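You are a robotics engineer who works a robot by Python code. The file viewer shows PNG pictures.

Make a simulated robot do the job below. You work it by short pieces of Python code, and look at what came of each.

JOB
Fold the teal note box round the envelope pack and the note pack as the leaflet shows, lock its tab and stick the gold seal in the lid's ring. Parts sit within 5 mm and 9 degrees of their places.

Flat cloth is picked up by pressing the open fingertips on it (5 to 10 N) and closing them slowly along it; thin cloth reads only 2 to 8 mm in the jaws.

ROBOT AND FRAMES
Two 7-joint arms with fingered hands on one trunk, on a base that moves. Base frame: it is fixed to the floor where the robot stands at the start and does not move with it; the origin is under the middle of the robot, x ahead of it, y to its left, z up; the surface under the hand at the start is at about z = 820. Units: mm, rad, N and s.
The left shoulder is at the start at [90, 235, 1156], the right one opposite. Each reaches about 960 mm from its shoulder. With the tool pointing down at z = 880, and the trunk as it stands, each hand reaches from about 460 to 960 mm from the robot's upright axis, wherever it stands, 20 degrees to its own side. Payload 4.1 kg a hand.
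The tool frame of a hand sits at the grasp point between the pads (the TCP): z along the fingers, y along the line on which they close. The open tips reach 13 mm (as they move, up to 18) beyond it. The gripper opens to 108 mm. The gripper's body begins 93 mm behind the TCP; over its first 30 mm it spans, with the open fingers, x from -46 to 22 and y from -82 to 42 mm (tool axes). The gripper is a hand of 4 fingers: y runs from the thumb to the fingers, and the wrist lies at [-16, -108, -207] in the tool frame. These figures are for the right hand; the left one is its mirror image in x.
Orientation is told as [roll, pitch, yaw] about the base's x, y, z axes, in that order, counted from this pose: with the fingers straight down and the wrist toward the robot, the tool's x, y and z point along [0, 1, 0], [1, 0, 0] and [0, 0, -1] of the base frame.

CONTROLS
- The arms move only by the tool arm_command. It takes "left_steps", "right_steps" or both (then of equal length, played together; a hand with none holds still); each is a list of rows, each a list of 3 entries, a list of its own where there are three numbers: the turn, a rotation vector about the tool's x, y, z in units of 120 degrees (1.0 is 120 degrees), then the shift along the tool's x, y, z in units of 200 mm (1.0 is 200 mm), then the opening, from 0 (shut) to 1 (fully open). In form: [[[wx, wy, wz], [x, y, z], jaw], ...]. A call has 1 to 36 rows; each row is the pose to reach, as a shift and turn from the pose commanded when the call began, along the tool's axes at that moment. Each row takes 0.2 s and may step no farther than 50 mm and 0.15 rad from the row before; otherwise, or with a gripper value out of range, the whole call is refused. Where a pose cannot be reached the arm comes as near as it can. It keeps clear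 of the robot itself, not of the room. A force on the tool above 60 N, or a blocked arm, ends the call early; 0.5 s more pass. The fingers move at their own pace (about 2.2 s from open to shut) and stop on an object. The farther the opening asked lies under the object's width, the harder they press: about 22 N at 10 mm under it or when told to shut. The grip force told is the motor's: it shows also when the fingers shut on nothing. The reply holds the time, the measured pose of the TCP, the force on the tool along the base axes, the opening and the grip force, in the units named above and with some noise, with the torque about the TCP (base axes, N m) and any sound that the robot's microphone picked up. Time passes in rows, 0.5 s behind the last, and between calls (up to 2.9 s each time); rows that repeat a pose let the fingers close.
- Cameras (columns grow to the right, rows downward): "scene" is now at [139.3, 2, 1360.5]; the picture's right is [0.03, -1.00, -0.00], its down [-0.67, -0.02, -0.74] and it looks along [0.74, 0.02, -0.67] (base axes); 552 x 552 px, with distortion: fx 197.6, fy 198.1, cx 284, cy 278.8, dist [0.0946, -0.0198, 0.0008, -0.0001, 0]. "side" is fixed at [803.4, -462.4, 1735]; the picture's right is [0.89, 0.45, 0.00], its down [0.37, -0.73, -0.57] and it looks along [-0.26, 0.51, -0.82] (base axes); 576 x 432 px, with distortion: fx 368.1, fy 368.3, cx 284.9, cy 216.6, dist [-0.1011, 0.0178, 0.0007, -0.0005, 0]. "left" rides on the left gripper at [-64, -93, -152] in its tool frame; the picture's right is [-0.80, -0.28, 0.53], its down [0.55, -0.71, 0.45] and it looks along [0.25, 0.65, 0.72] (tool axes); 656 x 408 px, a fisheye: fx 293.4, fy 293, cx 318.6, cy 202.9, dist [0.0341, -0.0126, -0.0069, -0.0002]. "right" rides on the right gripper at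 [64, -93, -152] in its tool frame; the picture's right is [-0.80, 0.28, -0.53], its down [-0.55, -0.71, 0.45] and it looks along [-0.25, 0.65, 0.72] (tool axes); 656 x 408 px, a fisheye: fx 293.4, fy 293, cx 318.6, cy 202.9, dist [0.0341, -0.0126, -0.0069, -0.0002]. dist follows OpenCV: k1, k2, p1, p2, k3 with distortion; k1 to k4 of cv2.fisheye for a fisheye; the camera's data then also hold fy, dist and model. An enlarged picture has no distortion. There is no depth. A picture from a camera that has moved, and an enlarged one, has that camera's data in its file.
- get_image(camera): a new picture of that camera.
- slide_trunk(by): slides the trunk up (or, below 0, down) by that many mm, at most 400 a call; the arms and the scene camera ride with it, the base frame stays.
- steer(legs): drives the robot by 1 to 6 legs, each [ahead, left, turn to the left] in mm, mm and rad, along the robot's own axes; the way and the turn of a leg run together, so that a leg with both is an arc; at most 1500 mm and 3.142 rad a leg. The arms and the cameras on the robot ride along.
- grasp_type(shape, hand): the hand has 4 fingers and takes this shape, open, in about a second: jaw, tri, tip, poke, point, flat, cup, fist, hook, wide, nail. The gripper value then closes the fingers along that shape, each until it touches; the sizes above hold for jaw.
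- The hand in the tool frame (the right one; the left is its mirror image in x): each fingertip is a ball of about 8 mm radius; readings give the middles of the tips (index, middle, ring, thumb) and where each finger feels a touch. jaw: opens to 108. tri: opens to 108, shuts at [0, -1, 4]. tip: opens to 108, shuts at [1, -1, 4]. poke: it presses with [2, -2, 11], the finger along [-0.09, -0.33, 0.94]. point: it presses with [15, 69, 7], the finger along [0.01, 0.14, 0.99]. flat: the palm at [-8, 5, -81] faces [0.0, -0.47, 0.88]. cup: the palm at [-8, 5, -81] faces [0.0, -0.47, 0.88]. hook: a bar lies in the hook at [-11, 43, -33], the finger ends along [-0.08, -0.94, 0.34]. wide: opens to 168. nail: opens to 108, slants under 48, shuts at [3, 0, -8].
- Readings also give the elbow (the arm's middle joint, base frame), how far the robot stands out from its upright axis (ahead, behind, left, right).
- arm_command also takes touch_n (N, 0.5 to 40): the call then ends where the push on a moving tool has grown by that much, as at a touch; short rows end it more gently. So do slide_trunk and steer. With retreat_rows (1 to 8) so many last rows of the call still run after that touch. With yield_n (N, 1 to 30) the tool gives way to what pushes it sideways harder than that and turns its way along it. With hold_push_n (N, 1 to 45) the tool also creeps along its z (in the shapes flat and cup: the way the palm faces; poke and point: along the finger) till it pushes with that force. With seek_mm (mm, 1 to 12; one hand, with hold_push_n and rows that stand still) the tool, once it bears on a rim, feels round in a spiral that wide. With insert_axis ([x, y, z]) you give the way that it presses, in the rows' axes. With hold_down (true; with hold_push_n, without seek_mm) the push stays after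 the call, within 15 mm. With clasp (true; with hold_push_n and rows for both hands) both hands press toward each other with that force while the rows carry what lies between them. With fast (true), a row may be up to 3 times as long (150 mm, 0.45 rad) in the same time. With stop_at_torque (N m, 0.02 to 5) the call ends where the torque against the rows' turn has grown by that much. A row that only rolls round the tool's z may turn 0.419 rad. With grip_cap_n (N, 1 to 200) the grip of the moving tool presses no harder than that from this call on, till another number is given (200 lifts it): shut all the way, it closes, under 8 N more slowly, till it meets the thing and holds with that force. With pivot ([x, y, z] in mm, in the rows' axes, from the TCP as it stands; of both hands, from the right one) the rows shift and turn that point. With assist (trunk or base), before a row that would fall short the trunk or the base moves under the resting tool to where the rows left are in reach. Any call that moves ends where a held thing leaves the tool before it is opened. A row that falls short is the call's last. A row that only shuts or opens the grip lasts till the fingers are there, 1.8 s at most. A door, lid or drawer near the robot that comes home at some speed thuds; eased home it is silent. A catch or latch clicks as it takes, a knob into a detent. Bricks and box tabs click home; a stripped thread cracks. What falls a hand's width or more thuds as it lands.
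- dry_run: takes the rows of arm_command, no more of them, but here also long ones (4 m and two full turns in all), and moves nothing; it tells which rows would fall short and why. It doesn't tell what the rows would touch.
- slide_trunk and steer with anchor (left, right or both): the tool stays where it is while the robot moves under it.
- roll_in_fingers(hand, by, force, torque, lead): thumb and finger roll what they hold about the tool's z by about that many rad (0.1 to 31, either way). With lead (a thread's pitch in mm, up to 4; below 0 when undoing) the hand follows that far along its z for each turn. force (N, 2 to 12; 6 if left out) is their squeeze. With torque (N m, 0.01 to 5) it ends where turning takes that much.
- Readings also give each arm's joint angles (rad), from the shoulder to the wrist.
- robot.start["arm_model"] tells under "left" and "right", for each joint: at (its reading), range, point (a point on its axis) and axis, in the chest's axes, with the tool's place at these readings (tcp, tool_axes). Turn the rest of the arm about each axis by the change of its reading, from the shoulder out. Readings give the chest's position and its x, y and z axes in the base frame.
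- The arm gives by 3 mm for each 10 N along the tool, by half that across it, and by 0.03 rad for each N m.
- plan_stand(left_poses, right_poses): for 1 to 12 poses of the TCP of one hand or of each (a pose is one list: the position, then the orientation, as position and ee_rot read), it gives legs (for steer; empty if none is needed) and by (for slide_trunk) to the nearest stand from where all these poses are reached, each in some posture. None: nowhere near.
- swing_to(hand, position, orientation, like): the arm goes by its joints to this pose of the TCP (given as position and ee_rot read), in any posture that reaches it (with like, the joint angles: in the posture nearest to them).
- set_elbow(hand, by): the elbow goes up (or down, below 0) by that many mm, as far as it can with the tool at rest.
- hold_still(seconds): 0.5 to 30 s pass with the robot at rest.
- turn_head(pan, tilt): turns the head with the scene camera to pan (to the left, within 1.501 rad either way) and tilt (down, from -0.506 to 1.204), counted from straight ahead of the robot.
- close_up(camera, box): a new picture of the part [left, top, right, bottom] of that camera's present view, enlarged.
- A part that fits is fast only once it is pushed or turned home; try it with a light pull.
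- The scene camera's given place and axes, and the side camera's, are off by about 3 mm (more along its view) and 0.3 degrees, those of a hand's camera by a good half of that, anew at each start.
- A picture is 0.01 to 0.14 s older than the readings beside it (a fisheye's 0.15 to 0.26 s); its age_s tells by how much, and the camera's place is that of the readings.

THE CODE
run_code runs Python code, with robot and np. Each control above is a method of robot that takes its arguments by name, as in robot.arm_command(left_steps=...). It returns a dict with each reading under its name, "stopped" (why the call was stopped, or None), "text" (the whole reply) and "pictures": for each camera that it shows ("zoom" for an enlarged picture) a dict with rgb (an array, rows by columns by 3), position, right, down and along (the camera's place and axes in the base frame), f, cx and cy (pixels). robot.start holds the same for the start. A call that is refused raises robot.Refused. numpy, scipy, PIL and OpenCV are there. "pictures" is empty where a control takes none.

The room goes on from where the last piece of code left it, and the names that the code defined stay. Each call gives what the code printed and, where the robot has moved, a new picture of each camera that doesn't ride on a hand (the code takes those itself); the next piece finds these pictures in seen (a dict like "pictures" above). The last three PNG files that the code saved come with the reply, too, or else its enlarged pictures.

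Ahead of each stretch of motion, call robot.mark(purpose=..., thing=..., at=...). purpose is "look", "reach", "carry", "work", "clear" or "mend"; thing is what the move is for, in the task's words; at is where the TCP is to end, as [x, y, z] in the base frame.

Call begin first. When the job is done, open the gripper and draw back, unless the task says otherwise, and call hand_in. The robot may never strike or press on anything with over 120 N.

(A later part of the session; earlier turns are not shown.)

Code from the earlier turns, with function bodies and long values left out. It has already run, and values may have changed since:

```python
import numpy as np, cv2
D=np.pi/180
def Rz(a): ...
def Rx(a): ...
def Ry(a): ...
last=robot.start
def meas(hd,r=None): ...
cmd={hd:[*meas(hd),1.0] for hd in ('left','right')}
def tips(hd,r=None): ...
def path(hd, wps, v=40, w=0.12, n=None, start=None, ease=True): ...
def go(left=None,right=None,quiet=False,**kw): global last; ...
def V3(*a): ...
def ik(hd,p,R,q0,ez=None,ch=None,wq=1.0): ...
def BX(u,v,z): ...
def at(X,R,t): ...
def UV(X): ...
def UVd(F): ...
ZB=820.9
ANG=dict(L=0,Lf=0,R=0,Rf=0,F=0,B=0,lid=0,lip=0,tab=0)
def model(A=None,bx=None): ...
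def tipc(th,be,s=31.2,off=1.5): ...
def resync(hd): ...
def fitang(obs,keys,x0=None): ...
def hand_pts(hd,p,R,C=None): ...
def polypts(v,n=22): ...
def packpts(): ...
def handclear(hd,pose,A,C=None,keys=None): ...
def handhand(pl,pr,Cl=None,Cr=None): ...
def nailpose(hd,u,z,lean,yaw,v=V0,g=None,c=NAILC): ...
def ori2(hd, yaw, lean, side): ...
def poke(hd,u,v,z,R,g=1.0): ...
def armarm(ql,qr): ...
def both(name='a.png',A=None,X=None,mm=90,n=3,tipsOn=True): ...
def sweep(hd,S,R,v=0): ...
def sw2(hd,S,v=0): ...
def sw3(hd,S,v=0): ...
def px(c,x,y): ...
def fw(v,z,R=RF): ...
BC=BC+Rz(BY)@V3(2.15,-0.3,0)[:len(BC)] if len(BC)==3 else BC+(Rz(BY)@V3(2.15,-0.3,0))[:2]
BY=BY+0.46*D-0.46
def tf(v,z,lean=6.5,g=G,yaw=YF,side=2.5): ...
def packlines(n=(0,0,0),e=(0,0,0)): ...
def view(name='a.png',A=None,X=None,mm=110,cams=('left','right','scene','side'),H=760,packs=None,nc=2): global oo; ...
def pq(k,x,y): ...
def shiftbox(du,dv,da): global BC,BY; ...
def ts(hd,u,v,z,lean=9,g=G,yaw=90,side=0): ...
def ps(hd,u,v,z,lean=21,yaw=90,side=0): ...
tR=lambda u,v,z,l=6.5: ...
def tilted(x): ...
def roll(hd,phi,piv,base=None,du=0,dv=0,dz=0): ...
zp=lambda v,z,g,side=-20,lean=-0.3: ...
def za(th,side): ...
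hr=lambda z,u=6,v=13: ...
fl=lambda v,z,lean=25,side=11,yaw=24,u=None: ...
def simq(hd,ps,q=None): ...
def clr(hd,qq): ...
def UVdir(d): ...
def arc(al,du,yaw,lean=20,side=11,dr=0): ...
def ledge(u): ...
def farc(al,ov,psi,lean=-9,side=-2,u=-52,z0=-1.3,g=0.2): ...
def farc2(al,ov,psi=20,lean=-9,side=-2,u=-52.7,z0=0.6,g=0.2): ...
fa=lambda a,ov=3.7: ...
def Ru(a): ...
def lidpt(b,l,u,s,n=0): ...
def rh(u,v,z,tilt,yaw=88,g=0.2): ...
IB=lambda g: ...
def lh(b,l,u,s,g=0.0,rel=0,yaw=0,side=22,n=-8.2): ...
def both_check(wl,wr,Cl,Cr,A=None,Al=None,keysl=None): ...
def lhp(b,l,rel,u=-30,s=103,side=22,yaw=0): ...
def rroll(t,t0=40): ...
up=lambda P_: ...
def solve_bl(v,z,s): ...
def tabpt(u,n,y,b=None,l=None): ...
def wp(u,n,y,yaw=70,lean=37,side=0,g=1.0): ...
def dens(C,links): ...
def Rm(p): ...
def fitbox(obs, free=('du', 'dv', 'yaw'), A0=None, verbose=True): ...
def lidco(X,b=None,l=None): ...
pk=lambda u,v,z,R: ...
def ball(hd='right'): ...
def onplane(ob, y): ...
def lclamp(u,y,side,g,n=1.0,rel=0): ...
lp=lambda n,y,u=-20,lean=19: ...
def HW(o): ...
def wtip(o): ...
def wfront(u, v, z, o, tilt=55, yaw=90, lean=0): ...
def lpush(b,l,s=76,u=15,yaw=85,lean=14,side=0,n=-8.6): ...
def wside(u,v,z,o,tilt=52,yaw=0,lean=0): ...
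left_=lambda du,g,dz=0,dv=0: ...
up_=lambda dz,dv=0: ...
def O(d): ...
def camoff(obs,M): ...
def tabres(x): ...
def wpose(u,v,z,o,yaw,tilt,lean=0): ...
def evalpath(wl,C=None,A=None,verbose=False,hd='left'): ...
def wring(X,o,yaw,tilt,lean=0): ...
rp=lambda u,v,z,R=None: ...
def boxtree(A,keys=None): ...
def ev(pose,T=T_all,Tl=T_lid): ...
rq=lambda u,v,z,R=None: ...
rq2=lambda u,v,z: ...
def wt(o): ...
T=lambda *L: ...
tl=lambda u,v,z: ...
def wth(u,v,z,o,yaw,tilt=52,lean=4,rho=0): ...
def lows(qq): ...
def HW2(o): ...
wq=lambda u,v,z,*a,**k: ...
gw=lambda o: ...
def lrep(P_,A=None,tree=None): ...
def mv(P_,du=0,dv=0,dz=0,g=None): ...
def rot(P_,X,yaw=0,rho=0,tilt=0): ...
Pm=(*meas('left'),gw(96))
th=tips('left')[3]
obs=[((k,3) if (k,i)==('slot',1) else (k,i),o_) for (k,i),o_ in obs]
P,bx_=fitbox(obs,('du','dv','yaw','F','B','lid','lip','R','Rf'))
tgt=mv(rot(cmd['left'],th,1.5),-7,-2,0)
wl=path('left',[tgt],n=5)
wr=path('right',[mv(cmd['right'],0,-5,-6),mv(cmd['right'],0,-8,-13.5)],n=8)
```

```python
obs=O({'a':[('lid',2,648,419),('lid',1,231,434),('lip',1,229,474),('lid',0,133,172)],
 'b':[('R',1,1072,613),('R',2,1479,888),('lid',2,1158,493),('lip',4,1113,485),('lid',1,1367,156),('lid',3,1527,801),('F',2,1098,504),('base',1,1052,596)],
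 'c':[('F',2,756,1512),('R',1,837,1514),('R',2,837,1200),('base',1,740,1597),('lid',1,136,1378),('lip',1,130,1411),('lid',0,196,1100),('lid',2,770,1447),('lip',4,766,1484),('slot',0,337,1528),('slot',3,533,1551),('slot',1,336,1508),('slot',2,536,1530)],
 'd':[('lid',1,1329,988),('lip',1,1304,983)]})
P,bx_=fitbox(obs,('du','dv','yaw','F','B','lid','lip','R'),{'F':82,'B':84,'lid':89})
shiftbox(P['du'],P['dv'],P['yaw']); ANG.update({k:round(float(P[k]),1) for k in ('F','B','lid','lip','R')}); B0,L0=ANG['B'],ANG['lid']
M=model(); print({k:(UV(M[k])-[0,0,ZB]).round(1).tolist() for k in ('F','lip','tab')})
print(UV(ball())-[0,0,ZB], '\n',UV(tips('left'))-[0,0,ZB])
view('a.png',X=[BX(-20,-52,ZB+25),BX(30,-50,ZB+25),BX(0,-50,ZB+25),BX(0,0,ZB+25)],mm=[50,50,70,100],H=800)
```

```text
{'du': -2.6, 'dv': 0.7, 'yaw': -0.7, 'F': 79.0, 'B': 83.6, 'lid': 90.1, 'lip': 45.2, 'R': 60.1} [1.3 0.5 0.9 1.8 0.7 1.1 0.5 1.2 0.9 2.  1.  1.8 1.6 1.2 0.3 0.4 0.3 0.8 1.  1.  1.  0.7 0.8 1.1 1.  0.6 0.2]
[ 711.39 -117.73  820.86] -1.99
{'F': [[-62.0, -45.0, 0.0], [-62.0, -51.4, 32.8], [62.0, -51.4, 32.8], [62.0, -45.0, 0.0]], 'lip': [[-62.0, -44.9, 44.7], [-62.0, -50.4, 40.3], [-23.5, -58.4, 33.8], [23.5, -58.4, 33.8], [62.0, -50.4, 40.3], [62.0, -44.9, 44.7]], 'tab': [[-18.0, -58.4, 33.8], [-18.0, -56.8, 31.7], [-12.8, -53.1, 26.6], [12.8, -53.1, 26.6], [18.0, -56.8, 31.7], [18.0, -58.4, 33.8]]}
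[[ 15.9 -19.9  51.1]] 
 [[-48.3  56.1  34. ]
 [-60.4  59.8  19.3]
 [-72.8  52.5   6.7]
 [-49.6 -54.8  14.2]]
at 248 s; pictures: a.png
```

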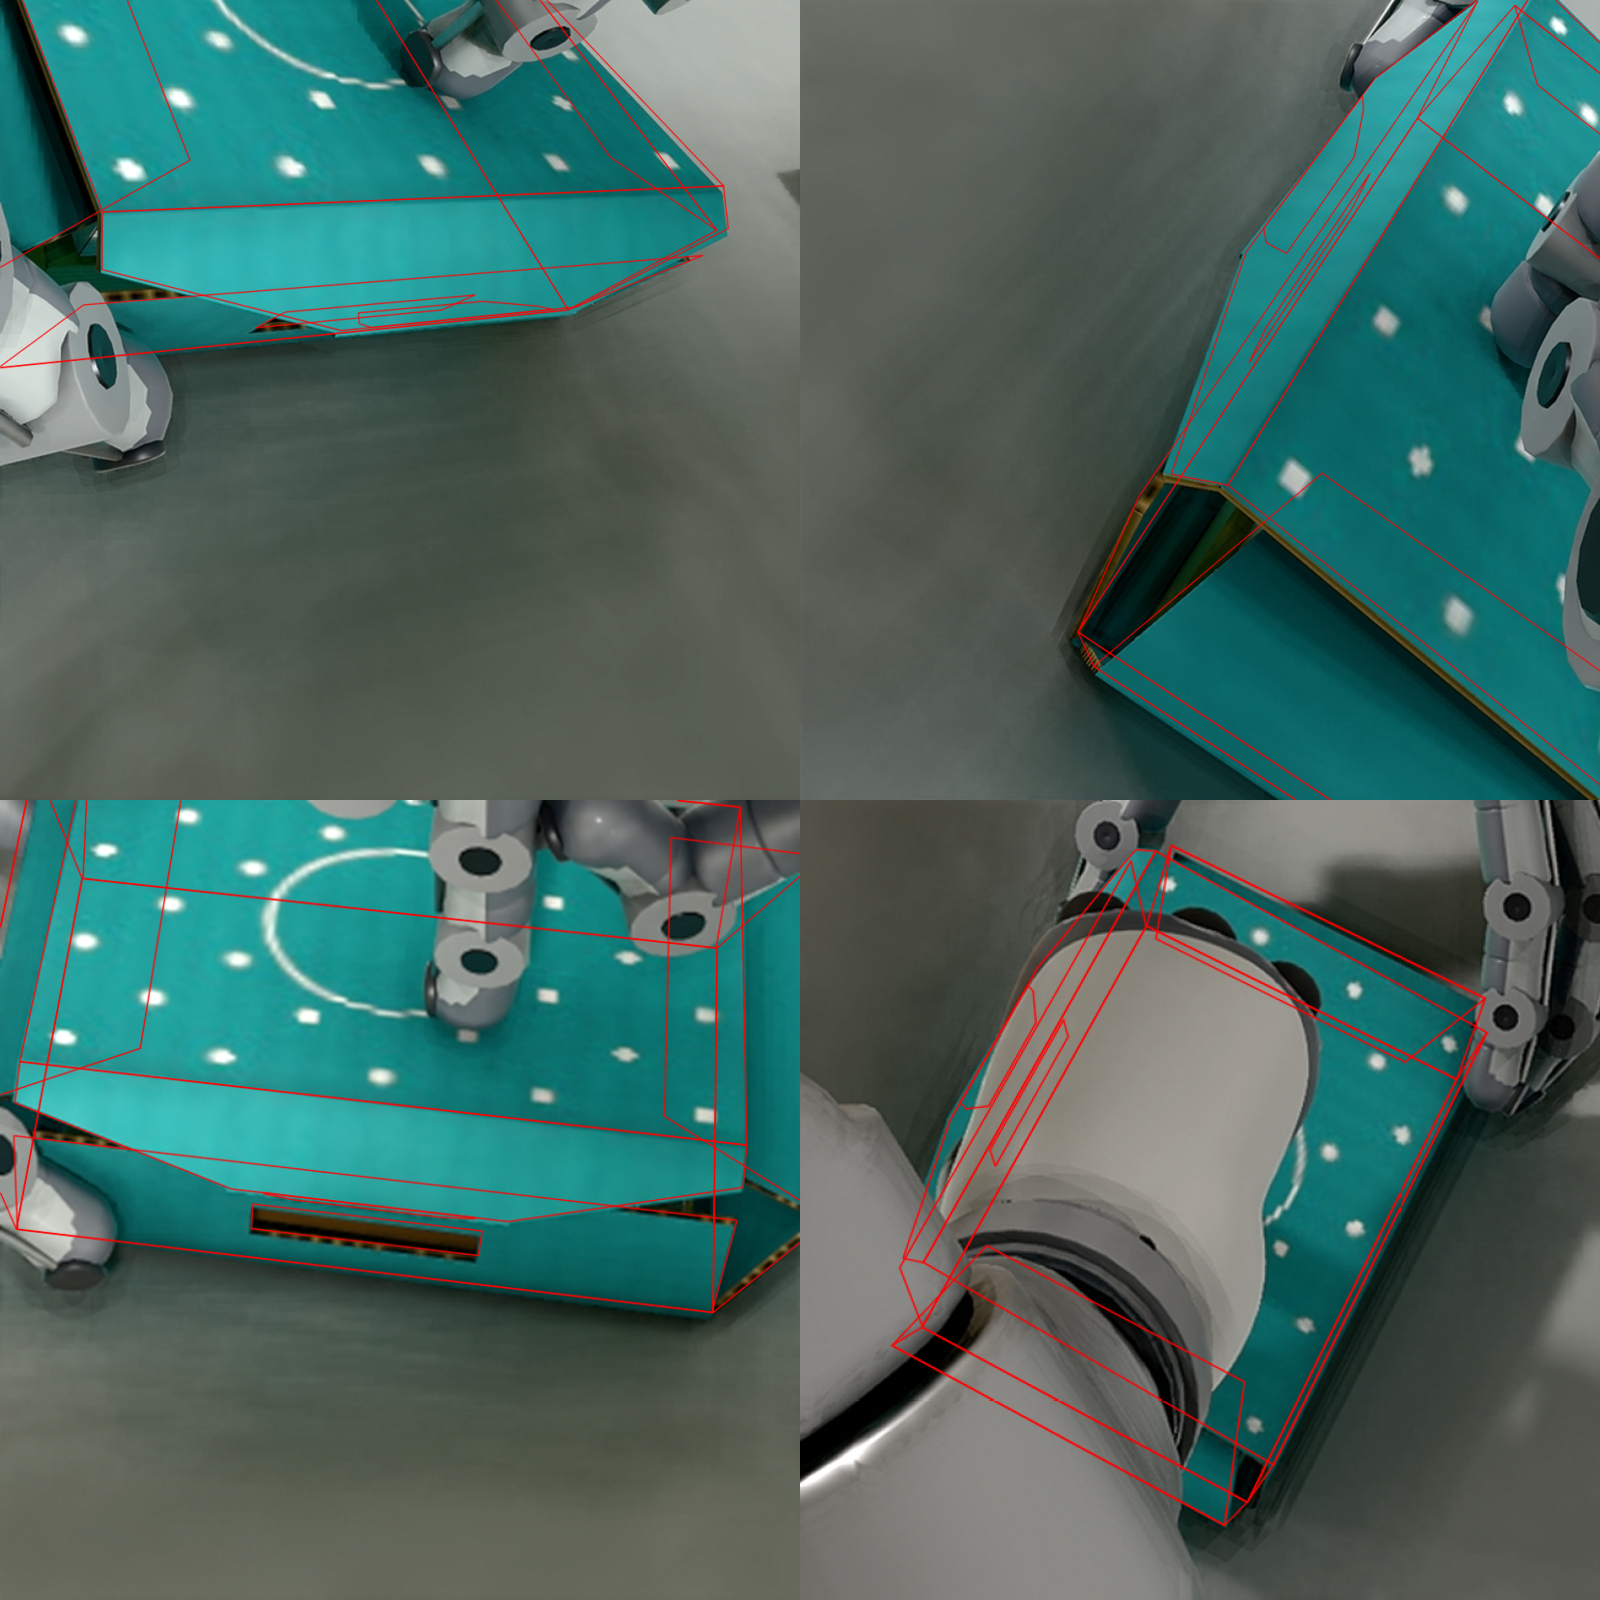

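```python
tgt=mv(cmd['left'],-1.5,0.5,0.3,g=93.5/168)
wl=[tgt]*3
wr=[tuple(cmd['right'])]*2+path('right',[mv(cmd['right'],0,-2,-8.3)],n=5)
robot.mark(purpose='work',thing='lid of the note box',at=wr[-1][0].round().tolist())
r=go(left=wl,right=wr,grip_cap_n=5); print(UV(tips('left'))-[0,0,ZB],UV(ball())-[0,0,ZB])
view('a.png',A={'F':88,'B':86,'lid':94},X=[BX(-20,-45,ZB+25),BX(30,-10,ZB+25),BX(0,-20,ZB+25),BX(0,0,ZB+25)],mm=[65,75,85,100],H=800)
```

```text
t 249.7 stopped: None
left p [712.4, -61.2, 846.4] rpy [-55.1  -4.2   2.6] F [-1.2, 1.0, -0.9] open 93.6 grip 1.8 elb [394.7, 388.0, 975.3]
   tips [[-8.5, 54.0, 4.5], [9.9, 56.6, 3.9], [27.6, 51.2, -0.3], [6.3, -52.9, 2.8]] err [ 0.3 -0.1 -0.4] 0.15 q [0.82, 0.85, -1.279, 1.913, 0.026, -0.433, 2.244]
right p [692.2, -133.9, 867.5] rpy [ -0.2 -14.2  95.1] F [1.4, 0.0, 3.2] open 0.1 grip 0.1 elb [517.7, -558.4, 1117.6]
   tips [[1.1, 1.2, 3.3], [-9.7, -4.5, -51.5], [-26.9, -8.2, -60.0], [5.8, -3.7, -44.4]] err [-1.8  1.5  3. ] 0.39 q [1.206, 1.007, -1.248, 1.874, 2.03, -0.702, -0.761]
  > left_touch: [[-8.6, 48.0, 4.9], -, -, [0.2, -49.1, -7.6]]
  > right_touch: [[4.9, 3.2, 12.1], -, -, -]
  > left joints allow a turn about the tool's z of: [6.283, -2.793]
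  > right joints allow a turn about the tool's z of: [0.175, -2.793]
[[-52.3  53.1  33.8]
 [-63.6  55.9  19.3]
 [-76.8  50.3   6.8]
 [-53.6 -53.2  14.9]] [[ 16.2 -20.8  44. ]]
at 250 s; pictures: scene, side, a.png
```

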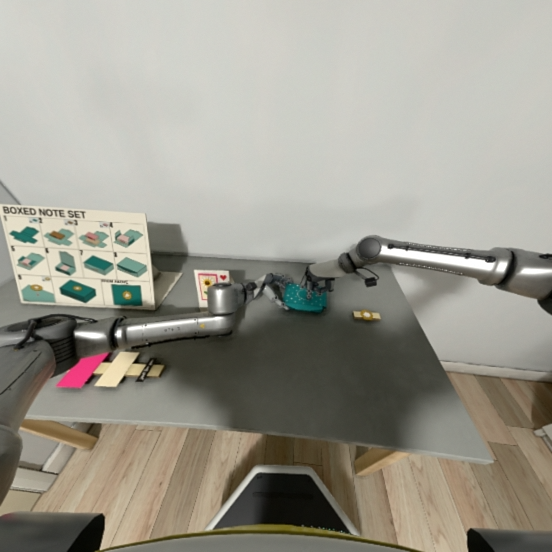

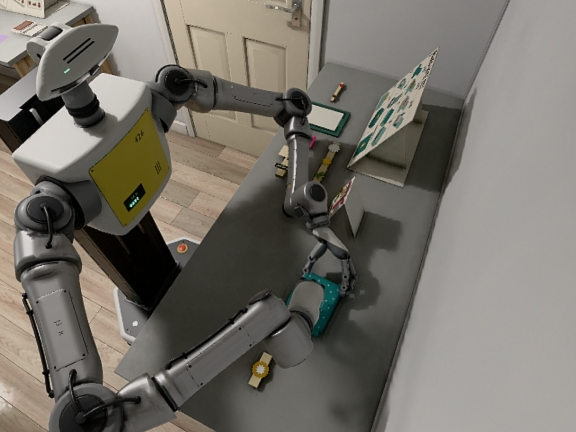

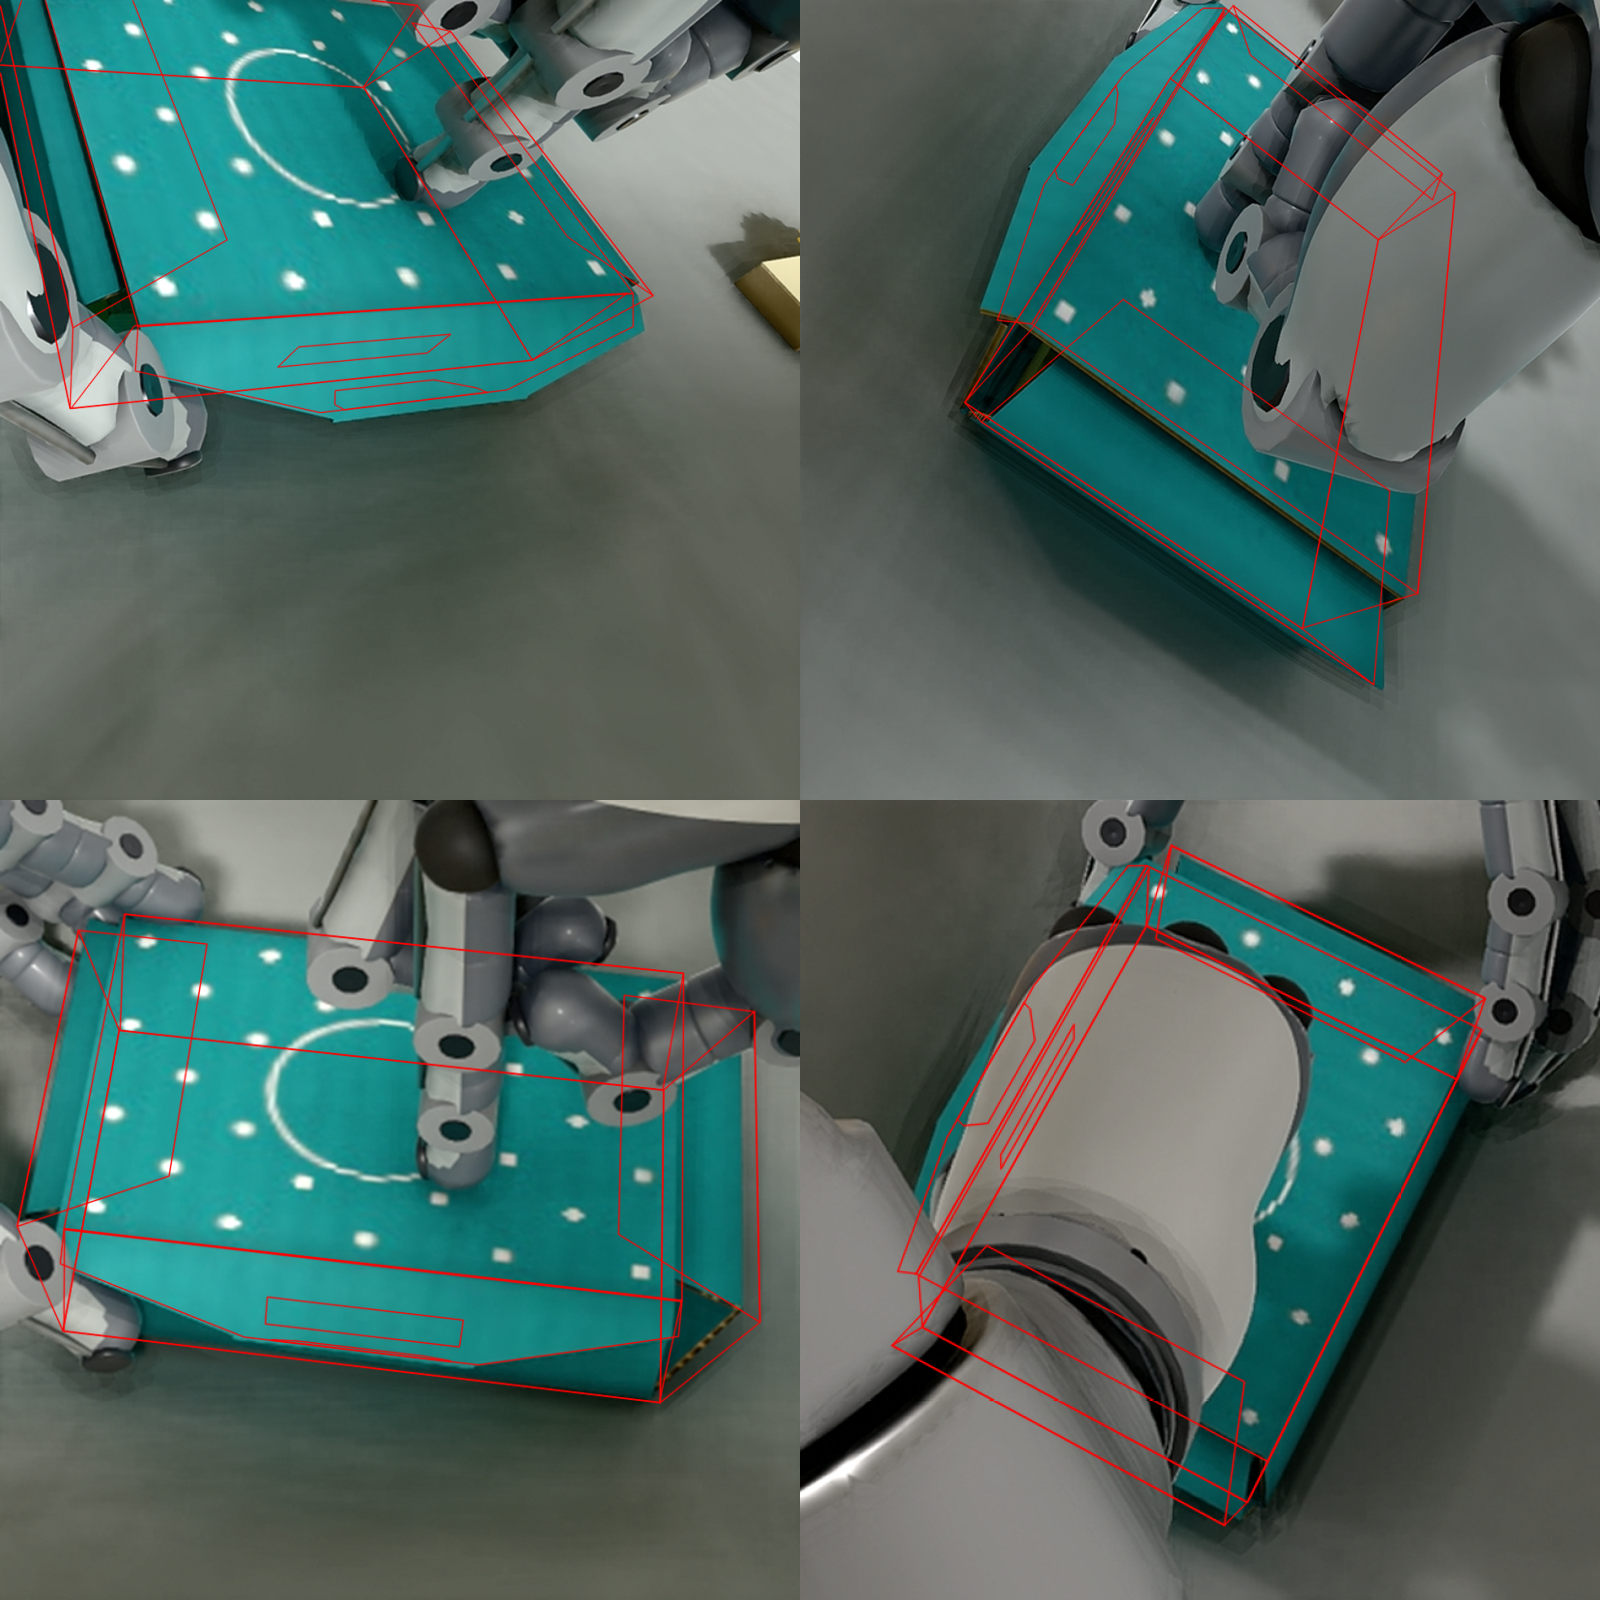

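```python
obs=O({'a':[('lid',2,640,291),('lip',4,644,330),('lid',1,135,323),('lip',2,332,421),('lip',3,527,399)],
 'b':[('R',1,989,421),('R',2,1382,688),('lid',2,1019,321),('lip',4,982,311),('lid',1,1221,6),('lid',3,1405,598),('base',1,960,407),('F',2,998,340),('lip',3,1029,168)],
 'c':[('R',1,741,1309),('R',2,741,1010),('base',1,653,1397),('lid',1,58,1228),('lid',0,119,918),('lid',2,677,1299),('lip',4,675,1337),('lip',3,470,1365),('lip',2,235,1339),('L',1,28,1214),('L',2,83,930)],
 'd':[('lid',1,1142,864),('L',1,1177,854)]})
P,bx_=fitbox(obs,('du','dv','yaw','F','B','lid','lip','R','L'),{'F':84,'B':86,'lid':93,'lip':30})
shiftbox(P['du'],P['dv'],P['yaw']); ANG.update({k:round(float(P[k]),1) for k in ('F','B','lid','lip','R','L')}); B0,L0=ANG['B'],ANG['lid']; ANG.update(Rf=103,Lf=97)
M=model(); print({k:(UV(M[k])-[0,0,ZB]).round(1).tolist() for k in ('F','lid','lip','tab')})
print(UV(ball())-[0,0,ZB], '\n',UV(tips('left'))-[0,0,ZB])
view('a.png',X=[BX(-30,-45,ZB+25),BX(62,-45,ZB+25),BX(0,-20,ZB+25),BX(0,0,ZB+25)],mm=[55,30,85,100],H=800)
```

```text
{'du': 0.1, 'dv': 1.6, 'yaw': -0.3, 'F': 79.0, 'B': 90.5, 'lid': 89.2, 'lip': 34.8, 'R': 62.8, 'L': 75.1} [1.5 0.5 1.2 0.5 0.4 0.8 1.1 1.4 1.5 0.9 1.9 1.9 4.6 1.9 2.5 2.2 1.3 1.  1.5 1.3 0.8 1.6 1.4 1.1 1.7 0.6 0.8]
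[ 712.98 -117.9   820.86] -2.26
{'F': [[-62.0, -45.0, 0.0], [-62.0, -51.4, 32.8], [62.0, -51.4, 32.8], [62.0, -45.0, 0.0]], 'lid': [[-62.0, 44.7, 34.6], [-62.0, -49.6, 35.1], [62.0, -49.6, 35.1], [62.0, 44.7, 34.6]], 'lip': [[-62.0, -49.6, 35.1], [-62.0, -55.5, 31.1], [-23.5, -63.9, 25.2], [23.5, -63.9, 25.2], [62.0, -55.5, 31.1], [62.0, -49.6, 35.1]], 'tab': [[-18.0, -63.9, 25.2], [-18.0, -62.5, 23.0], [-12.8, -59.2, 17.7], [12.8, -59.2, 17.7], [18.0, -62.5, 23.0], [18.0, -63.9, 25.2]]}
[[ 16.2 -22.3  44. ]] 
 [[-52.7  51.3  33.8]
 [-64.   54.   19.3]
 [-77.1  48.3   6.8]
 [-53.5 -55.   14.9]]
at 250 s; pictures: a.png
```

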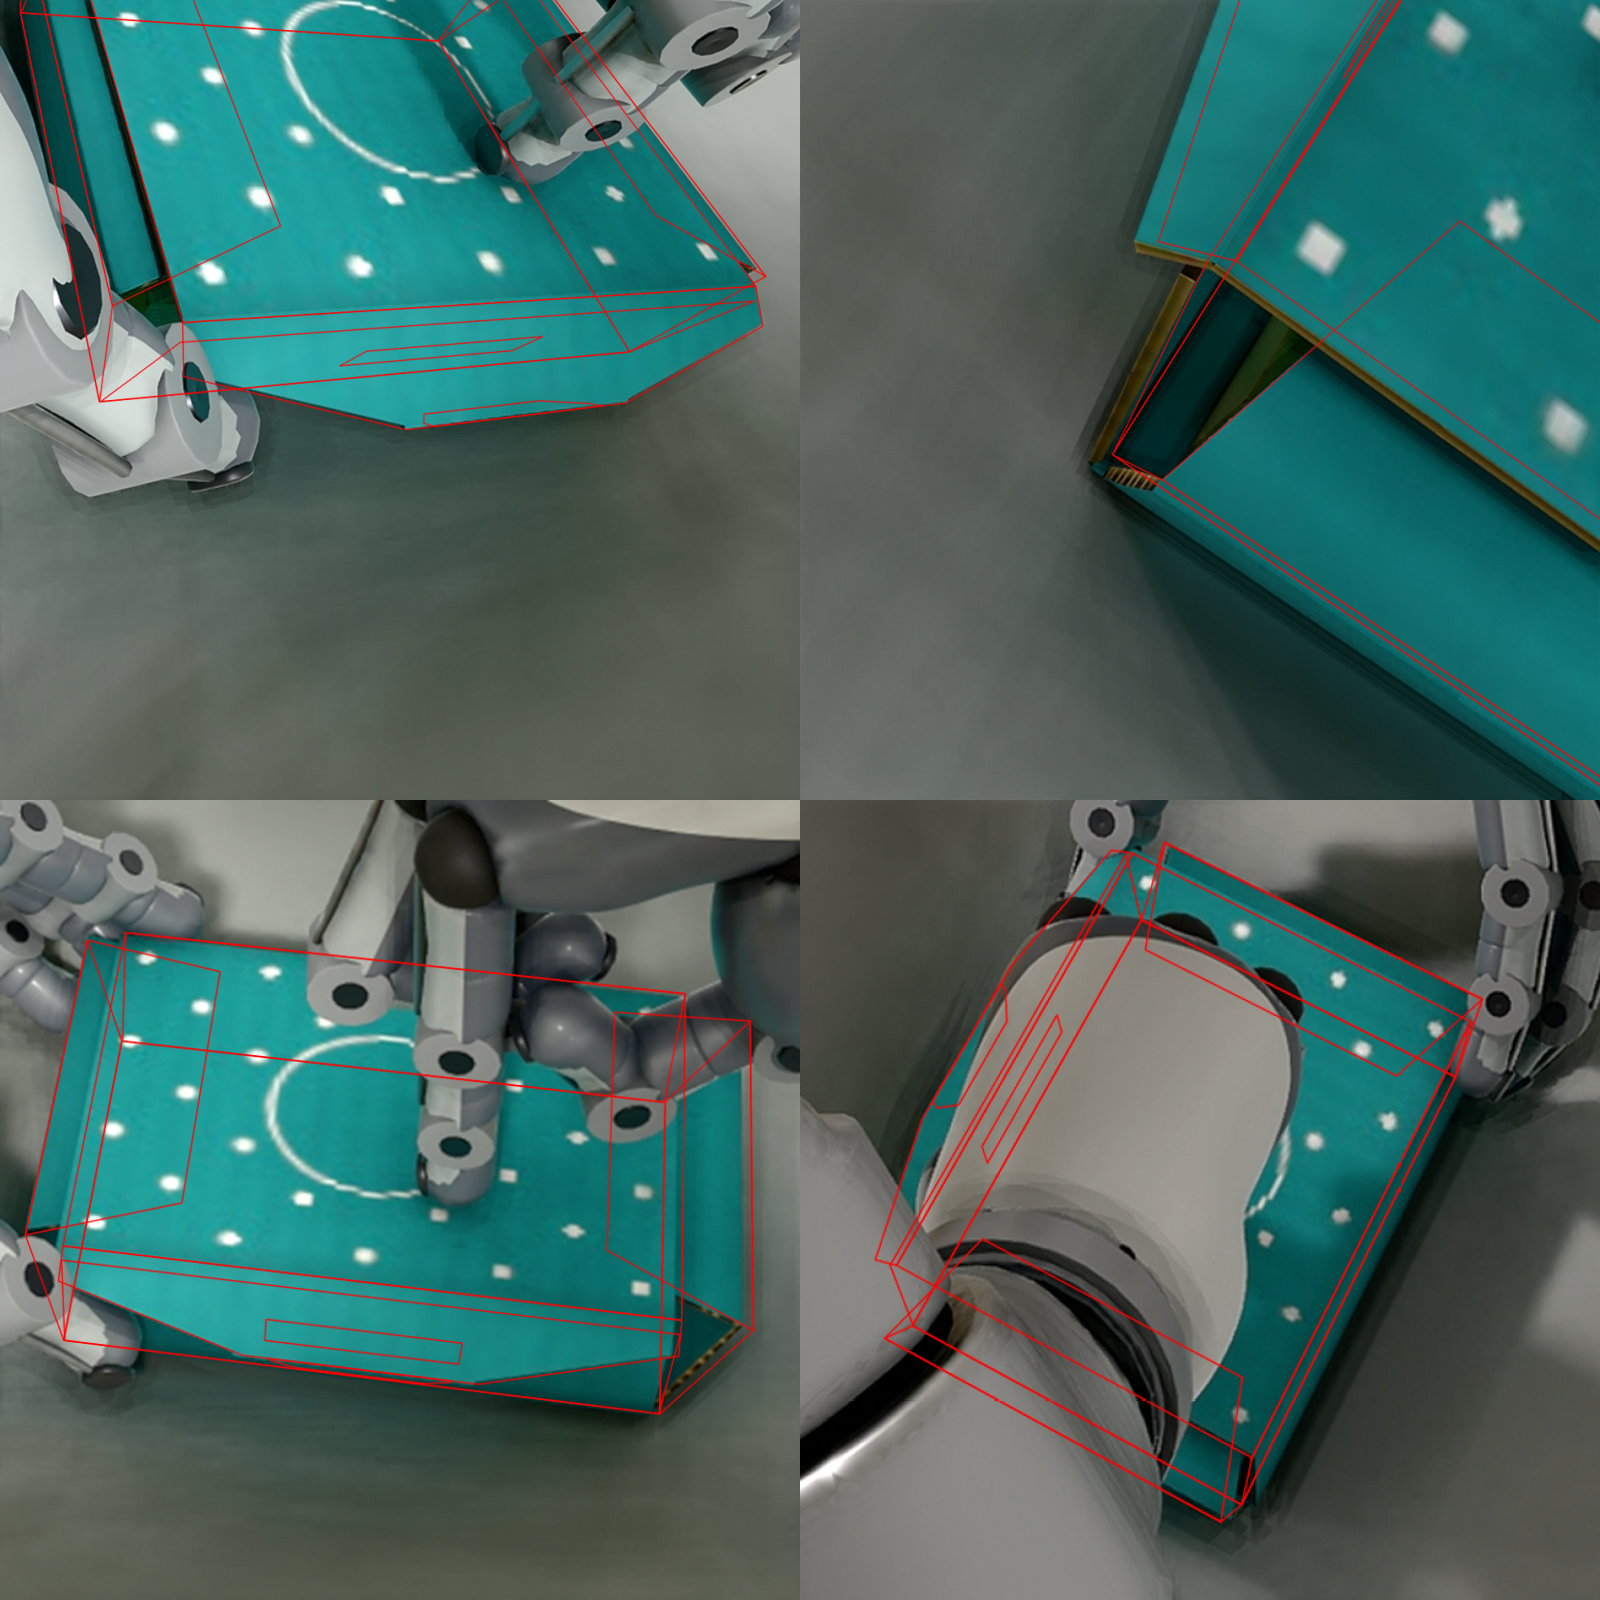

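```python
pr_now=(*meas('right'),1.0); tr0=boxtree({})
Rc=cmd['left'][1]; Rn=rot((V3(0,0,0),Rc,0),V3(0,0,0),0,-2.5)[1]
def wt2(o): t=wt(o)[3].copy(); t[1]+=1.7; return t
def wk(u,v,z,o,R=None): R=Rn if R is None else R; return (at(BX(u,v,ZB+z),R,wt2(o)),R,gw(o))
print(UV(cmd['left'][0]+Rc@wt2(93.5))-[0,0,ZB])
wA=path('left',[wk(-52,-66,16.5,106,Rc),wk(-44,-75,22,116,Rc),wk(-29,-75,37,116),wk(-26,-69,39,116)],v=9)
qq=np.array(last['left_joint angles'])
for P_ in wA:
    qq,e,J=ik('left',P_[0],P_[1],qq); print(lrep(P_,tree=tr0),clr('left',qq))
arc=lambda th,r=14,n=7.3:(-49.6-r*np.cos(th*D)-n*np.sin(th*D),35-r*np.sin(th*D)+n*np.cos(th*D))
for th_,o in ((33,114),(50,108),(65,103),(80,97),(90,93)):
    P_=wk(-26,*arc(th_),o); qq,e,J=ik('left',P_[0],P_[1],qq); print(th_,lrep(P_,{'lip':th_,'F':86}),clr('left',qq))
```

```text
[[-52.2 -55.3  14.6]]
o100 th[-52 -63  15] ip[-68 -68  33] idx[-52  52  36] mid[-63  53  20] ring[-75  52   8] | tD0.50 1.8 mD0.50 -1.0 hh 69 (24, 20, 211)
o110 th[-49 -72  18] ip[-65 -76  36] idx[-50  53  40] mid[-61  53  24] ring[-73  53  12] | tD0.75 7.4 mD0.50 -0.3 hh 67 (31, 23, 215)
o116 th[-43 -77  22] ip[-59 -80  40] idx[-44  54  45] mid[-55  55  29] ring[-67  54  17] | tD1.00 8.8 mD0.50 0.2 hh 62 (38, 27, 217)
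o116 th[-37 -77  29] ip[-53 -80  47] idx[-38  55  49] mid[-49  55  33] ring[-61  54  21] | tD1.00 6.8 rM1.00 -0.3 hh 55 (44, 35, 216)
o116 th[-31 -77  35] ip[-47 -79  53] idx[-32  55  53] mid[-43  55  37] ring[-55  54  25] | tD1.00 8.0 rM0.67 -0.8 hh 50 (49, 43, 215)
o116 th[-27 -74  38] ip[-43 -76  56] idx[-28  58  55] mid[-39  58  40] ring[-51  57  27] | tD1.00 7.8 rM0.67 1.2 hh 48 (49, 47, 212)
o116 th[-26 -71  39] ip[-42 -73  57] idx[-27  61  56] mid[-38  61  40] ring[-50  60  28] | tD1.00 6.4 rM0.67 3.5 hh 47 (48, 47, 208)
33 o114 th[-26 -67  33] ip[-42 -70  51] idx[-27  63  50] mid[-38  62  35] ring[-50  62  22] | tD1.00 -0.7 rM0.67 1.7 hh 46 (43, 42, 206)
50 o108 th[-26 -66  29] ip[-42 -69  47] idx[-26  58  45] mid[-37  58  30] ring[-49  57  17] | tD1.00 -0.3 rM0.67 -3.2 hh 47 (43, 38, 208)
65 o103 th[-26 -64  25] ip[-42 -68  43] idx[-26  55  41] mid[-37  55  25] ring[-49  54  13] | tD1.00 0.0 rM0.67 -5.5 hh 47 (42, 34, 208)
80 o 97 th[-26 -61  22] ip[-41 -66  40] idx[-26  52  37] mid[-36  52  22] ring[-49  51   9] | tD1.00 0.2 rM0.67 -7.5 hh 46 (41, 32, 208)
90 o 93 th[-26 -59  21] ip[-41 -64  39] idx[-25  50  35] mid[-36  50  20] ring[-48  49   7] | tD1.00 0.2 rM0.67 -8.0 hh 45 (40, 30, 208)
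at 250 s; pictures: none, as the robot has not moved
```

```python
pl,Rl=meas('left'); tl=lambda u,v,z: (Rl.T@(BX(u,v,ZB+z)-pl)).round(1)
print('iPIP cap',tl(*T(('c',34,817),('d',1514,892))),'iDIP cap',tl(*T(('c',131,862),('d',1497,1002))),last['left_fingertips'])
print({k:np.round(v[0]).tolist() for k,v in HW2(93.5).items() if k in('iM0.00','iD0.00','iD1.00')})
```

```text
iPIP cap [-19.4  50.4 -40.2] iDIP cap [-17.8  54.4 -13.3] [[-8.5, 54.0, 4.5], [9.9, 56.6, 3.9], [27.6, 51.2, -0.3], [6.3, -52.9, 2.8]]
{'iM0.00': [9.0, 47.0, -39.0], 'iD0.00': [9.0, 57.0, -11.0], 'iD1.00': [9.0, 55.0, 6.0]}
at 250 s; pictures: none, as the robot has not moved
```

```python
Rn=rot((V3(0,0,0),Rc,0),V3(0,0,0),3.5,-3)[1]
wA=path('left',[wk(-52,-64,16,106,Rc),wk(-46,-73,22,118,Rc),wk(-35,-73,36,118),wk(-32,-66.5,39,116)],v=9)
qq=np.array(last['left_joint angles'])
for P_ in wA:
    qq,e,J=ik('left',P_[0],P_[1],qq); print(lrep(P_,tree=tr0),clr('left',qq))
robot.mark(purpose='reach',thing='lip and tab of the note box',at=wA[-1][0].round().tolist())
r=go(left=wA); print(UV(tips('left'))-[0,0,ZB],UV(ball())-[0,0,ZB],r['right_ft_force'])
view('a.png',X=[BX(-20,-45,ZB+25),BX(30,-20,ZB+25),BX(0,-10,ZB+25),BX(-10,0,ZB+25)],mm=[65,70,95,105],H=800)
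```

```text
o101 th[-52 -63  15] ip[-68 -68  33] idx[-52  54  36] mid[-63  54  20] ring[-75  54   8] | tD0.50 1.7 mD0.50 0.6 hh 69 (24, 20, 210)
o114 th[-48 -72  19] ip[-64 -75  37] idx[-49  57  42] mid[-60  57  26] ring[-72  57  14] | tD0.75 6.7 mM1.00 2.9 hh 68 (31, 24, 213)
o118 th[-43 -75  26] ip[-59 -77  44] idx[-42  59  47] mid[-53  59  31] ring[-65  59  19] | tD1.00 6.2 mD0.50 4.7 hh 61 (36, 32, 211)
o118 th[-37 -75  32] ip[-53 -76  50] idx[-33  59  50] mid[-44  59  35] ring[-56  59  22] | tD1.00 5.8 rM0.67 1.1 hh 54 (36, 41, 207)
o117 th[-33 -72  38] ip[-49 -74  56] idx[-26  60  53] mid[-37  61  38] ring[-49  60  25] | tD1.00 6.4 rM0.67 3.0 hh 50 (34, 47, 202)
o116 th[-32 -68  39] ip[-48 -70  57] idx[-25  64  55] mid[-36  64  39] ring[-48  64  27] | tD1.00 5.0 rM0.67 6.4 hh 49 (33, 49, 199)
t 251.4 stopped: None
left p [713.0, -89.3, 867.6] rpy [-54.8  -1.2  -0.9] F [-0.6, -0.2, -0.3] open 120.0 grip 0.1 elb [427.0, 379.0, 1016.9]
   tips [[-8.7, 65.5, 0.8], [8.2, 71.6, -0.6], [26.5, 70.7, -2.5], [8.1, -64.7, -0.6]] err [ 1.1 -0.7 -0. ] 0.18 q [0.969, 0.846, -1.381, 1.922, 0.145, -0.421, 2.265]
  > right_touch: [[5.2, 6.1, 12.6], -, -, -]
  > left joints allow a turn about the tool's z of: [6.283, -2.793]
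[[-24.4  64.4  54.7]
 [-35.5  70.5  41.9]
 [-47.6  69.6  28. ]
 [-32.2 -65.8  39.1]] [[ 17.4 -22.2  43.1]] [0.2, -0.7, 2.8]
at 251 s; pictures: scene, side, a.png
```

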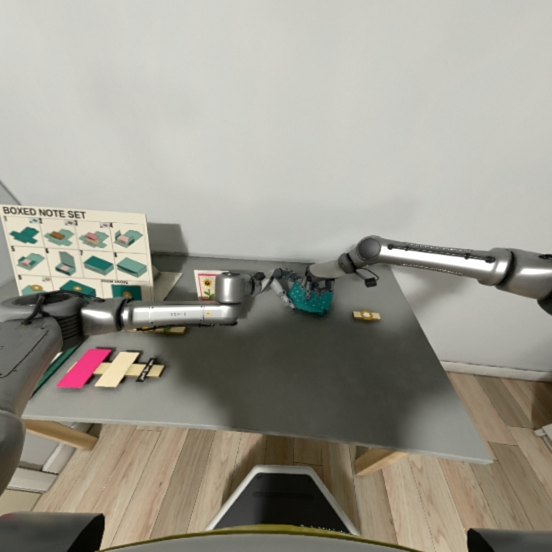

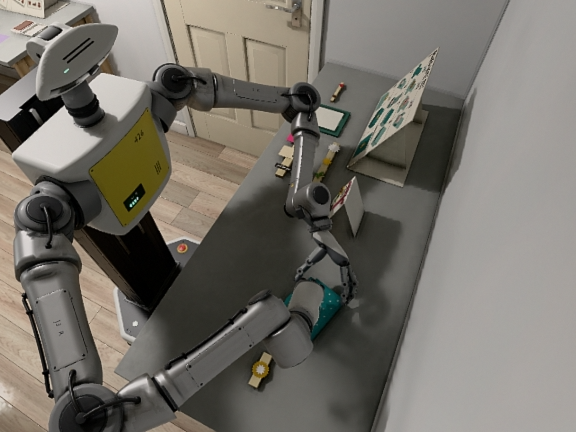

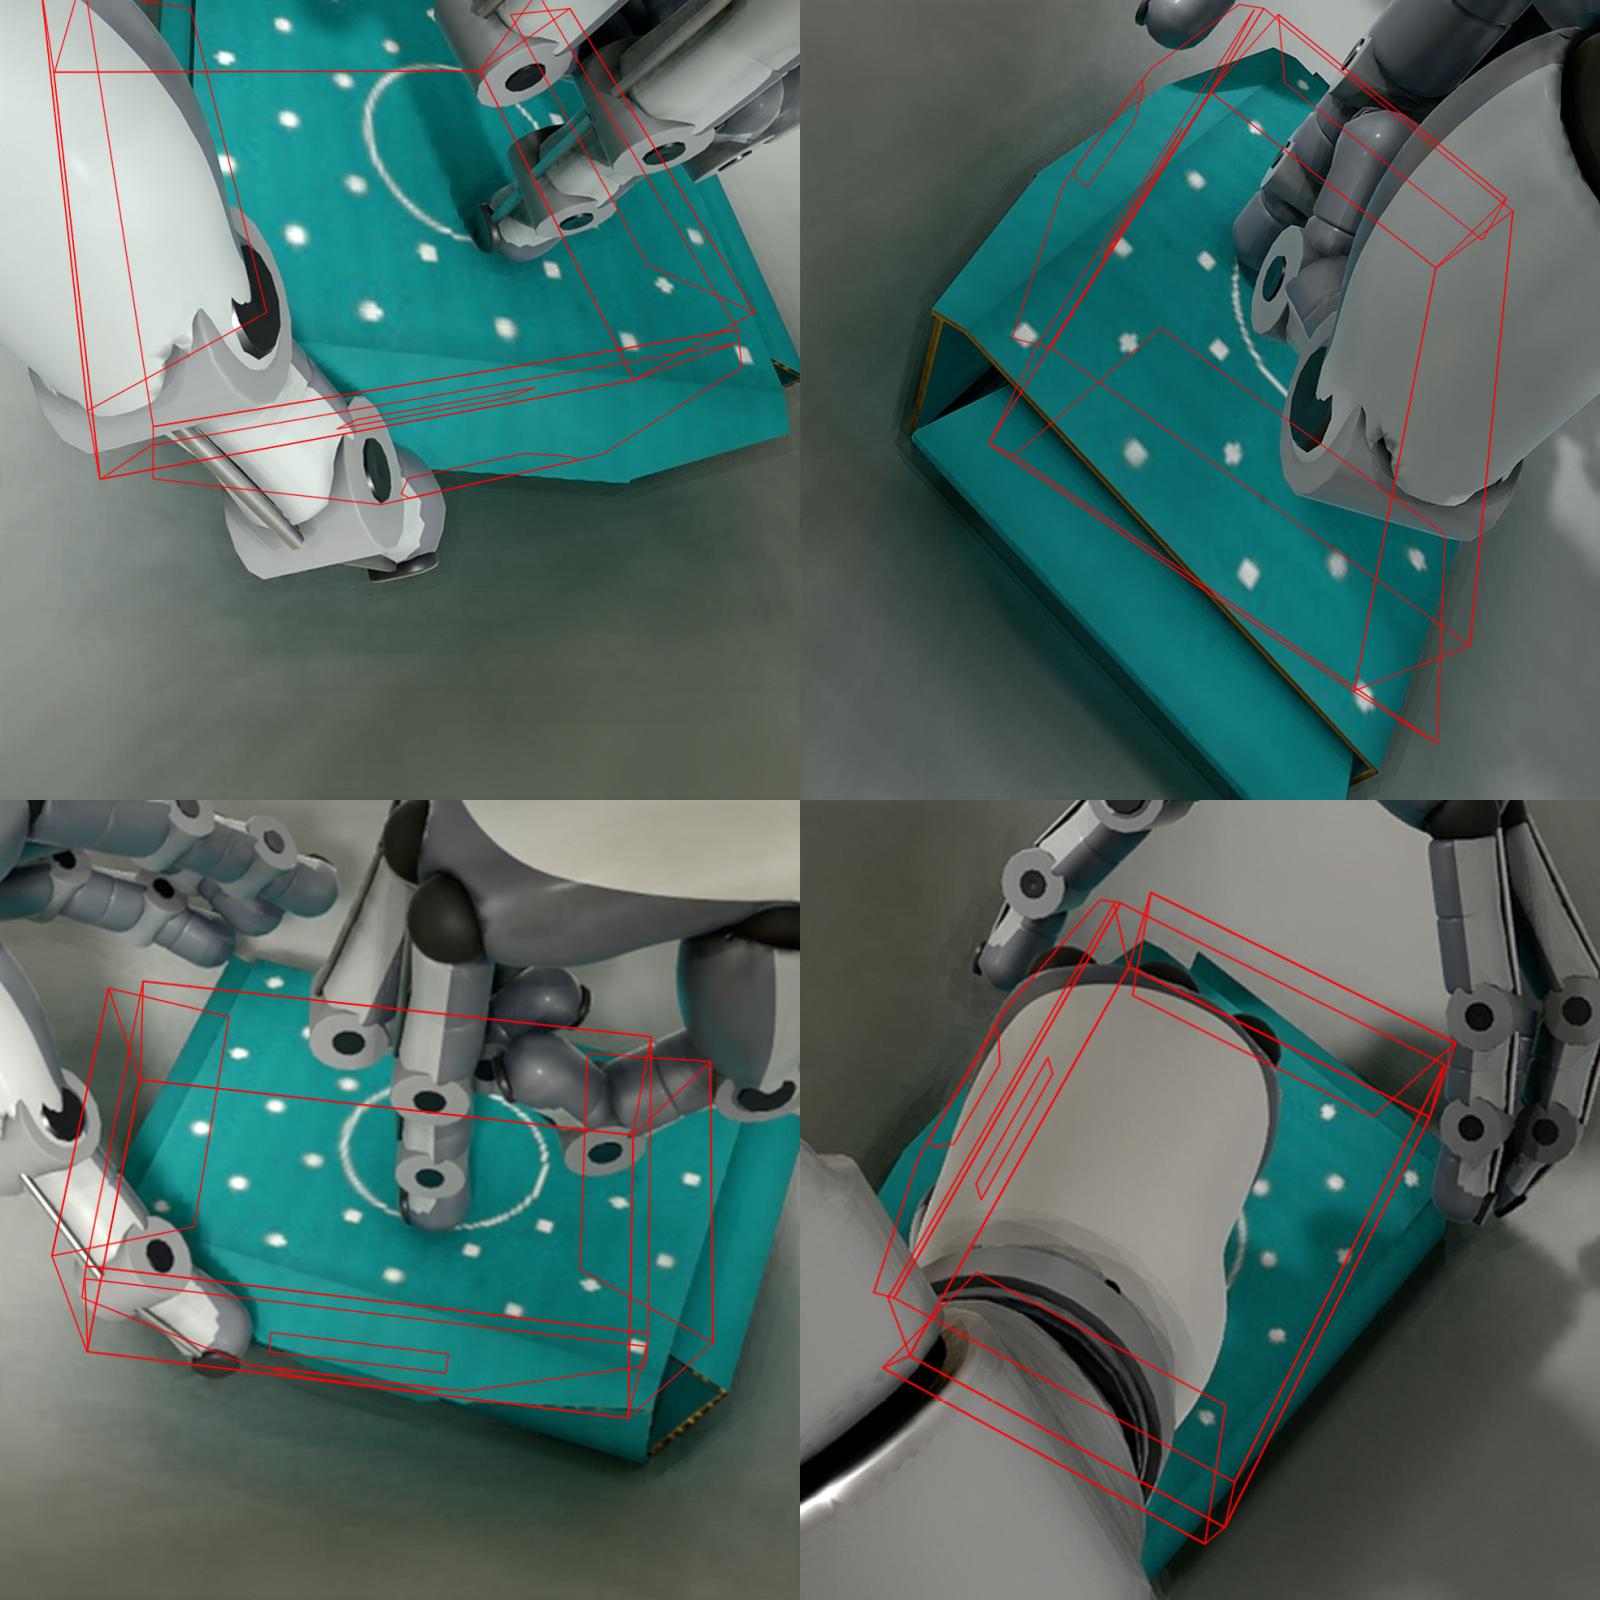

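```python
obs=O({'a':[('lid',2,784,384),('lip',4,788,433),('lip',3,629,483),('R',1,798,383)],
 'b':[('R',1,916,440),('lid',2,966,329),('lip',4,933,313),('lip',3,1036,171),('lip',2,1138,92),('lip',1,1273,47),('lid',1,1305,59),('lid',3,1378,772)],
 'c':[('R',1,726,1392),('base',1,644,1463),('lid',0,258,959),('L',2,231,956),('lip',4,650,1408),('lid',2,662,1374),('lip',3,448,1397)],
 'd':[('L',1,1199,951)]})
def fit2(obs,free,A0=None,init=(0,0,0)):
    global BC,BY
    shiftbox(*init); P,bx_=fitbox(obs,free,A0); shiftbox(P['du'],P['dv'],P['yaw']); ANG.update({k:round(float(P[k]),1) for k in free if k in ANG})
fit2(obs,('du','dv','yaw','B','lid','lip','R','L'),init=(18,0,-12))
print(ANG); print(UV(ball())-[0,0,ZB], '\n',UV(tips('left'))-[0,0,ZB])
view('a.png',X=[BX(-10,-35,ZB+25),BX(40,-20,ZB+25),BX(0,-10,ZB+25),BX(-10,0,ZB+25)],mm=[75,70,100,105],H=800)
```

```text
[ 712.27 -135.88  820.86] -14.26
{'du': -1.4, 'dv': 1.3, 'yaw': -0.9, 'B': 92.8, 'lid': 87.4, 'lip': 26.7, 'R': 64.3, 'L': 75.4} [1.1 0.5 1.2 3.  2.1 1.4 1.6 1.4 7.5 0.5 2.2 1.8 1.5 1.6 1.  0.  1.6 1.7 4.7 0.7]
[ 713.84 -134.83  820.86] -15.18
{'L': 75.4, 'Lf': 97, 'R': 64.3, 'Rf': 103, 'F': 79.0, 'B': 92.8, 'lid': 87.4, 'lip': 26.7, 'tab': 87.5}
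[[  5.8 -23.   43.1]] 
 [[-54.3  52.   54.7]
 [-66.5  55.5  41.9]
 [-78.   51.9  28. ]
 [-32.8 -76.6  39.1]]
at 251 s; pictures: a.png
```

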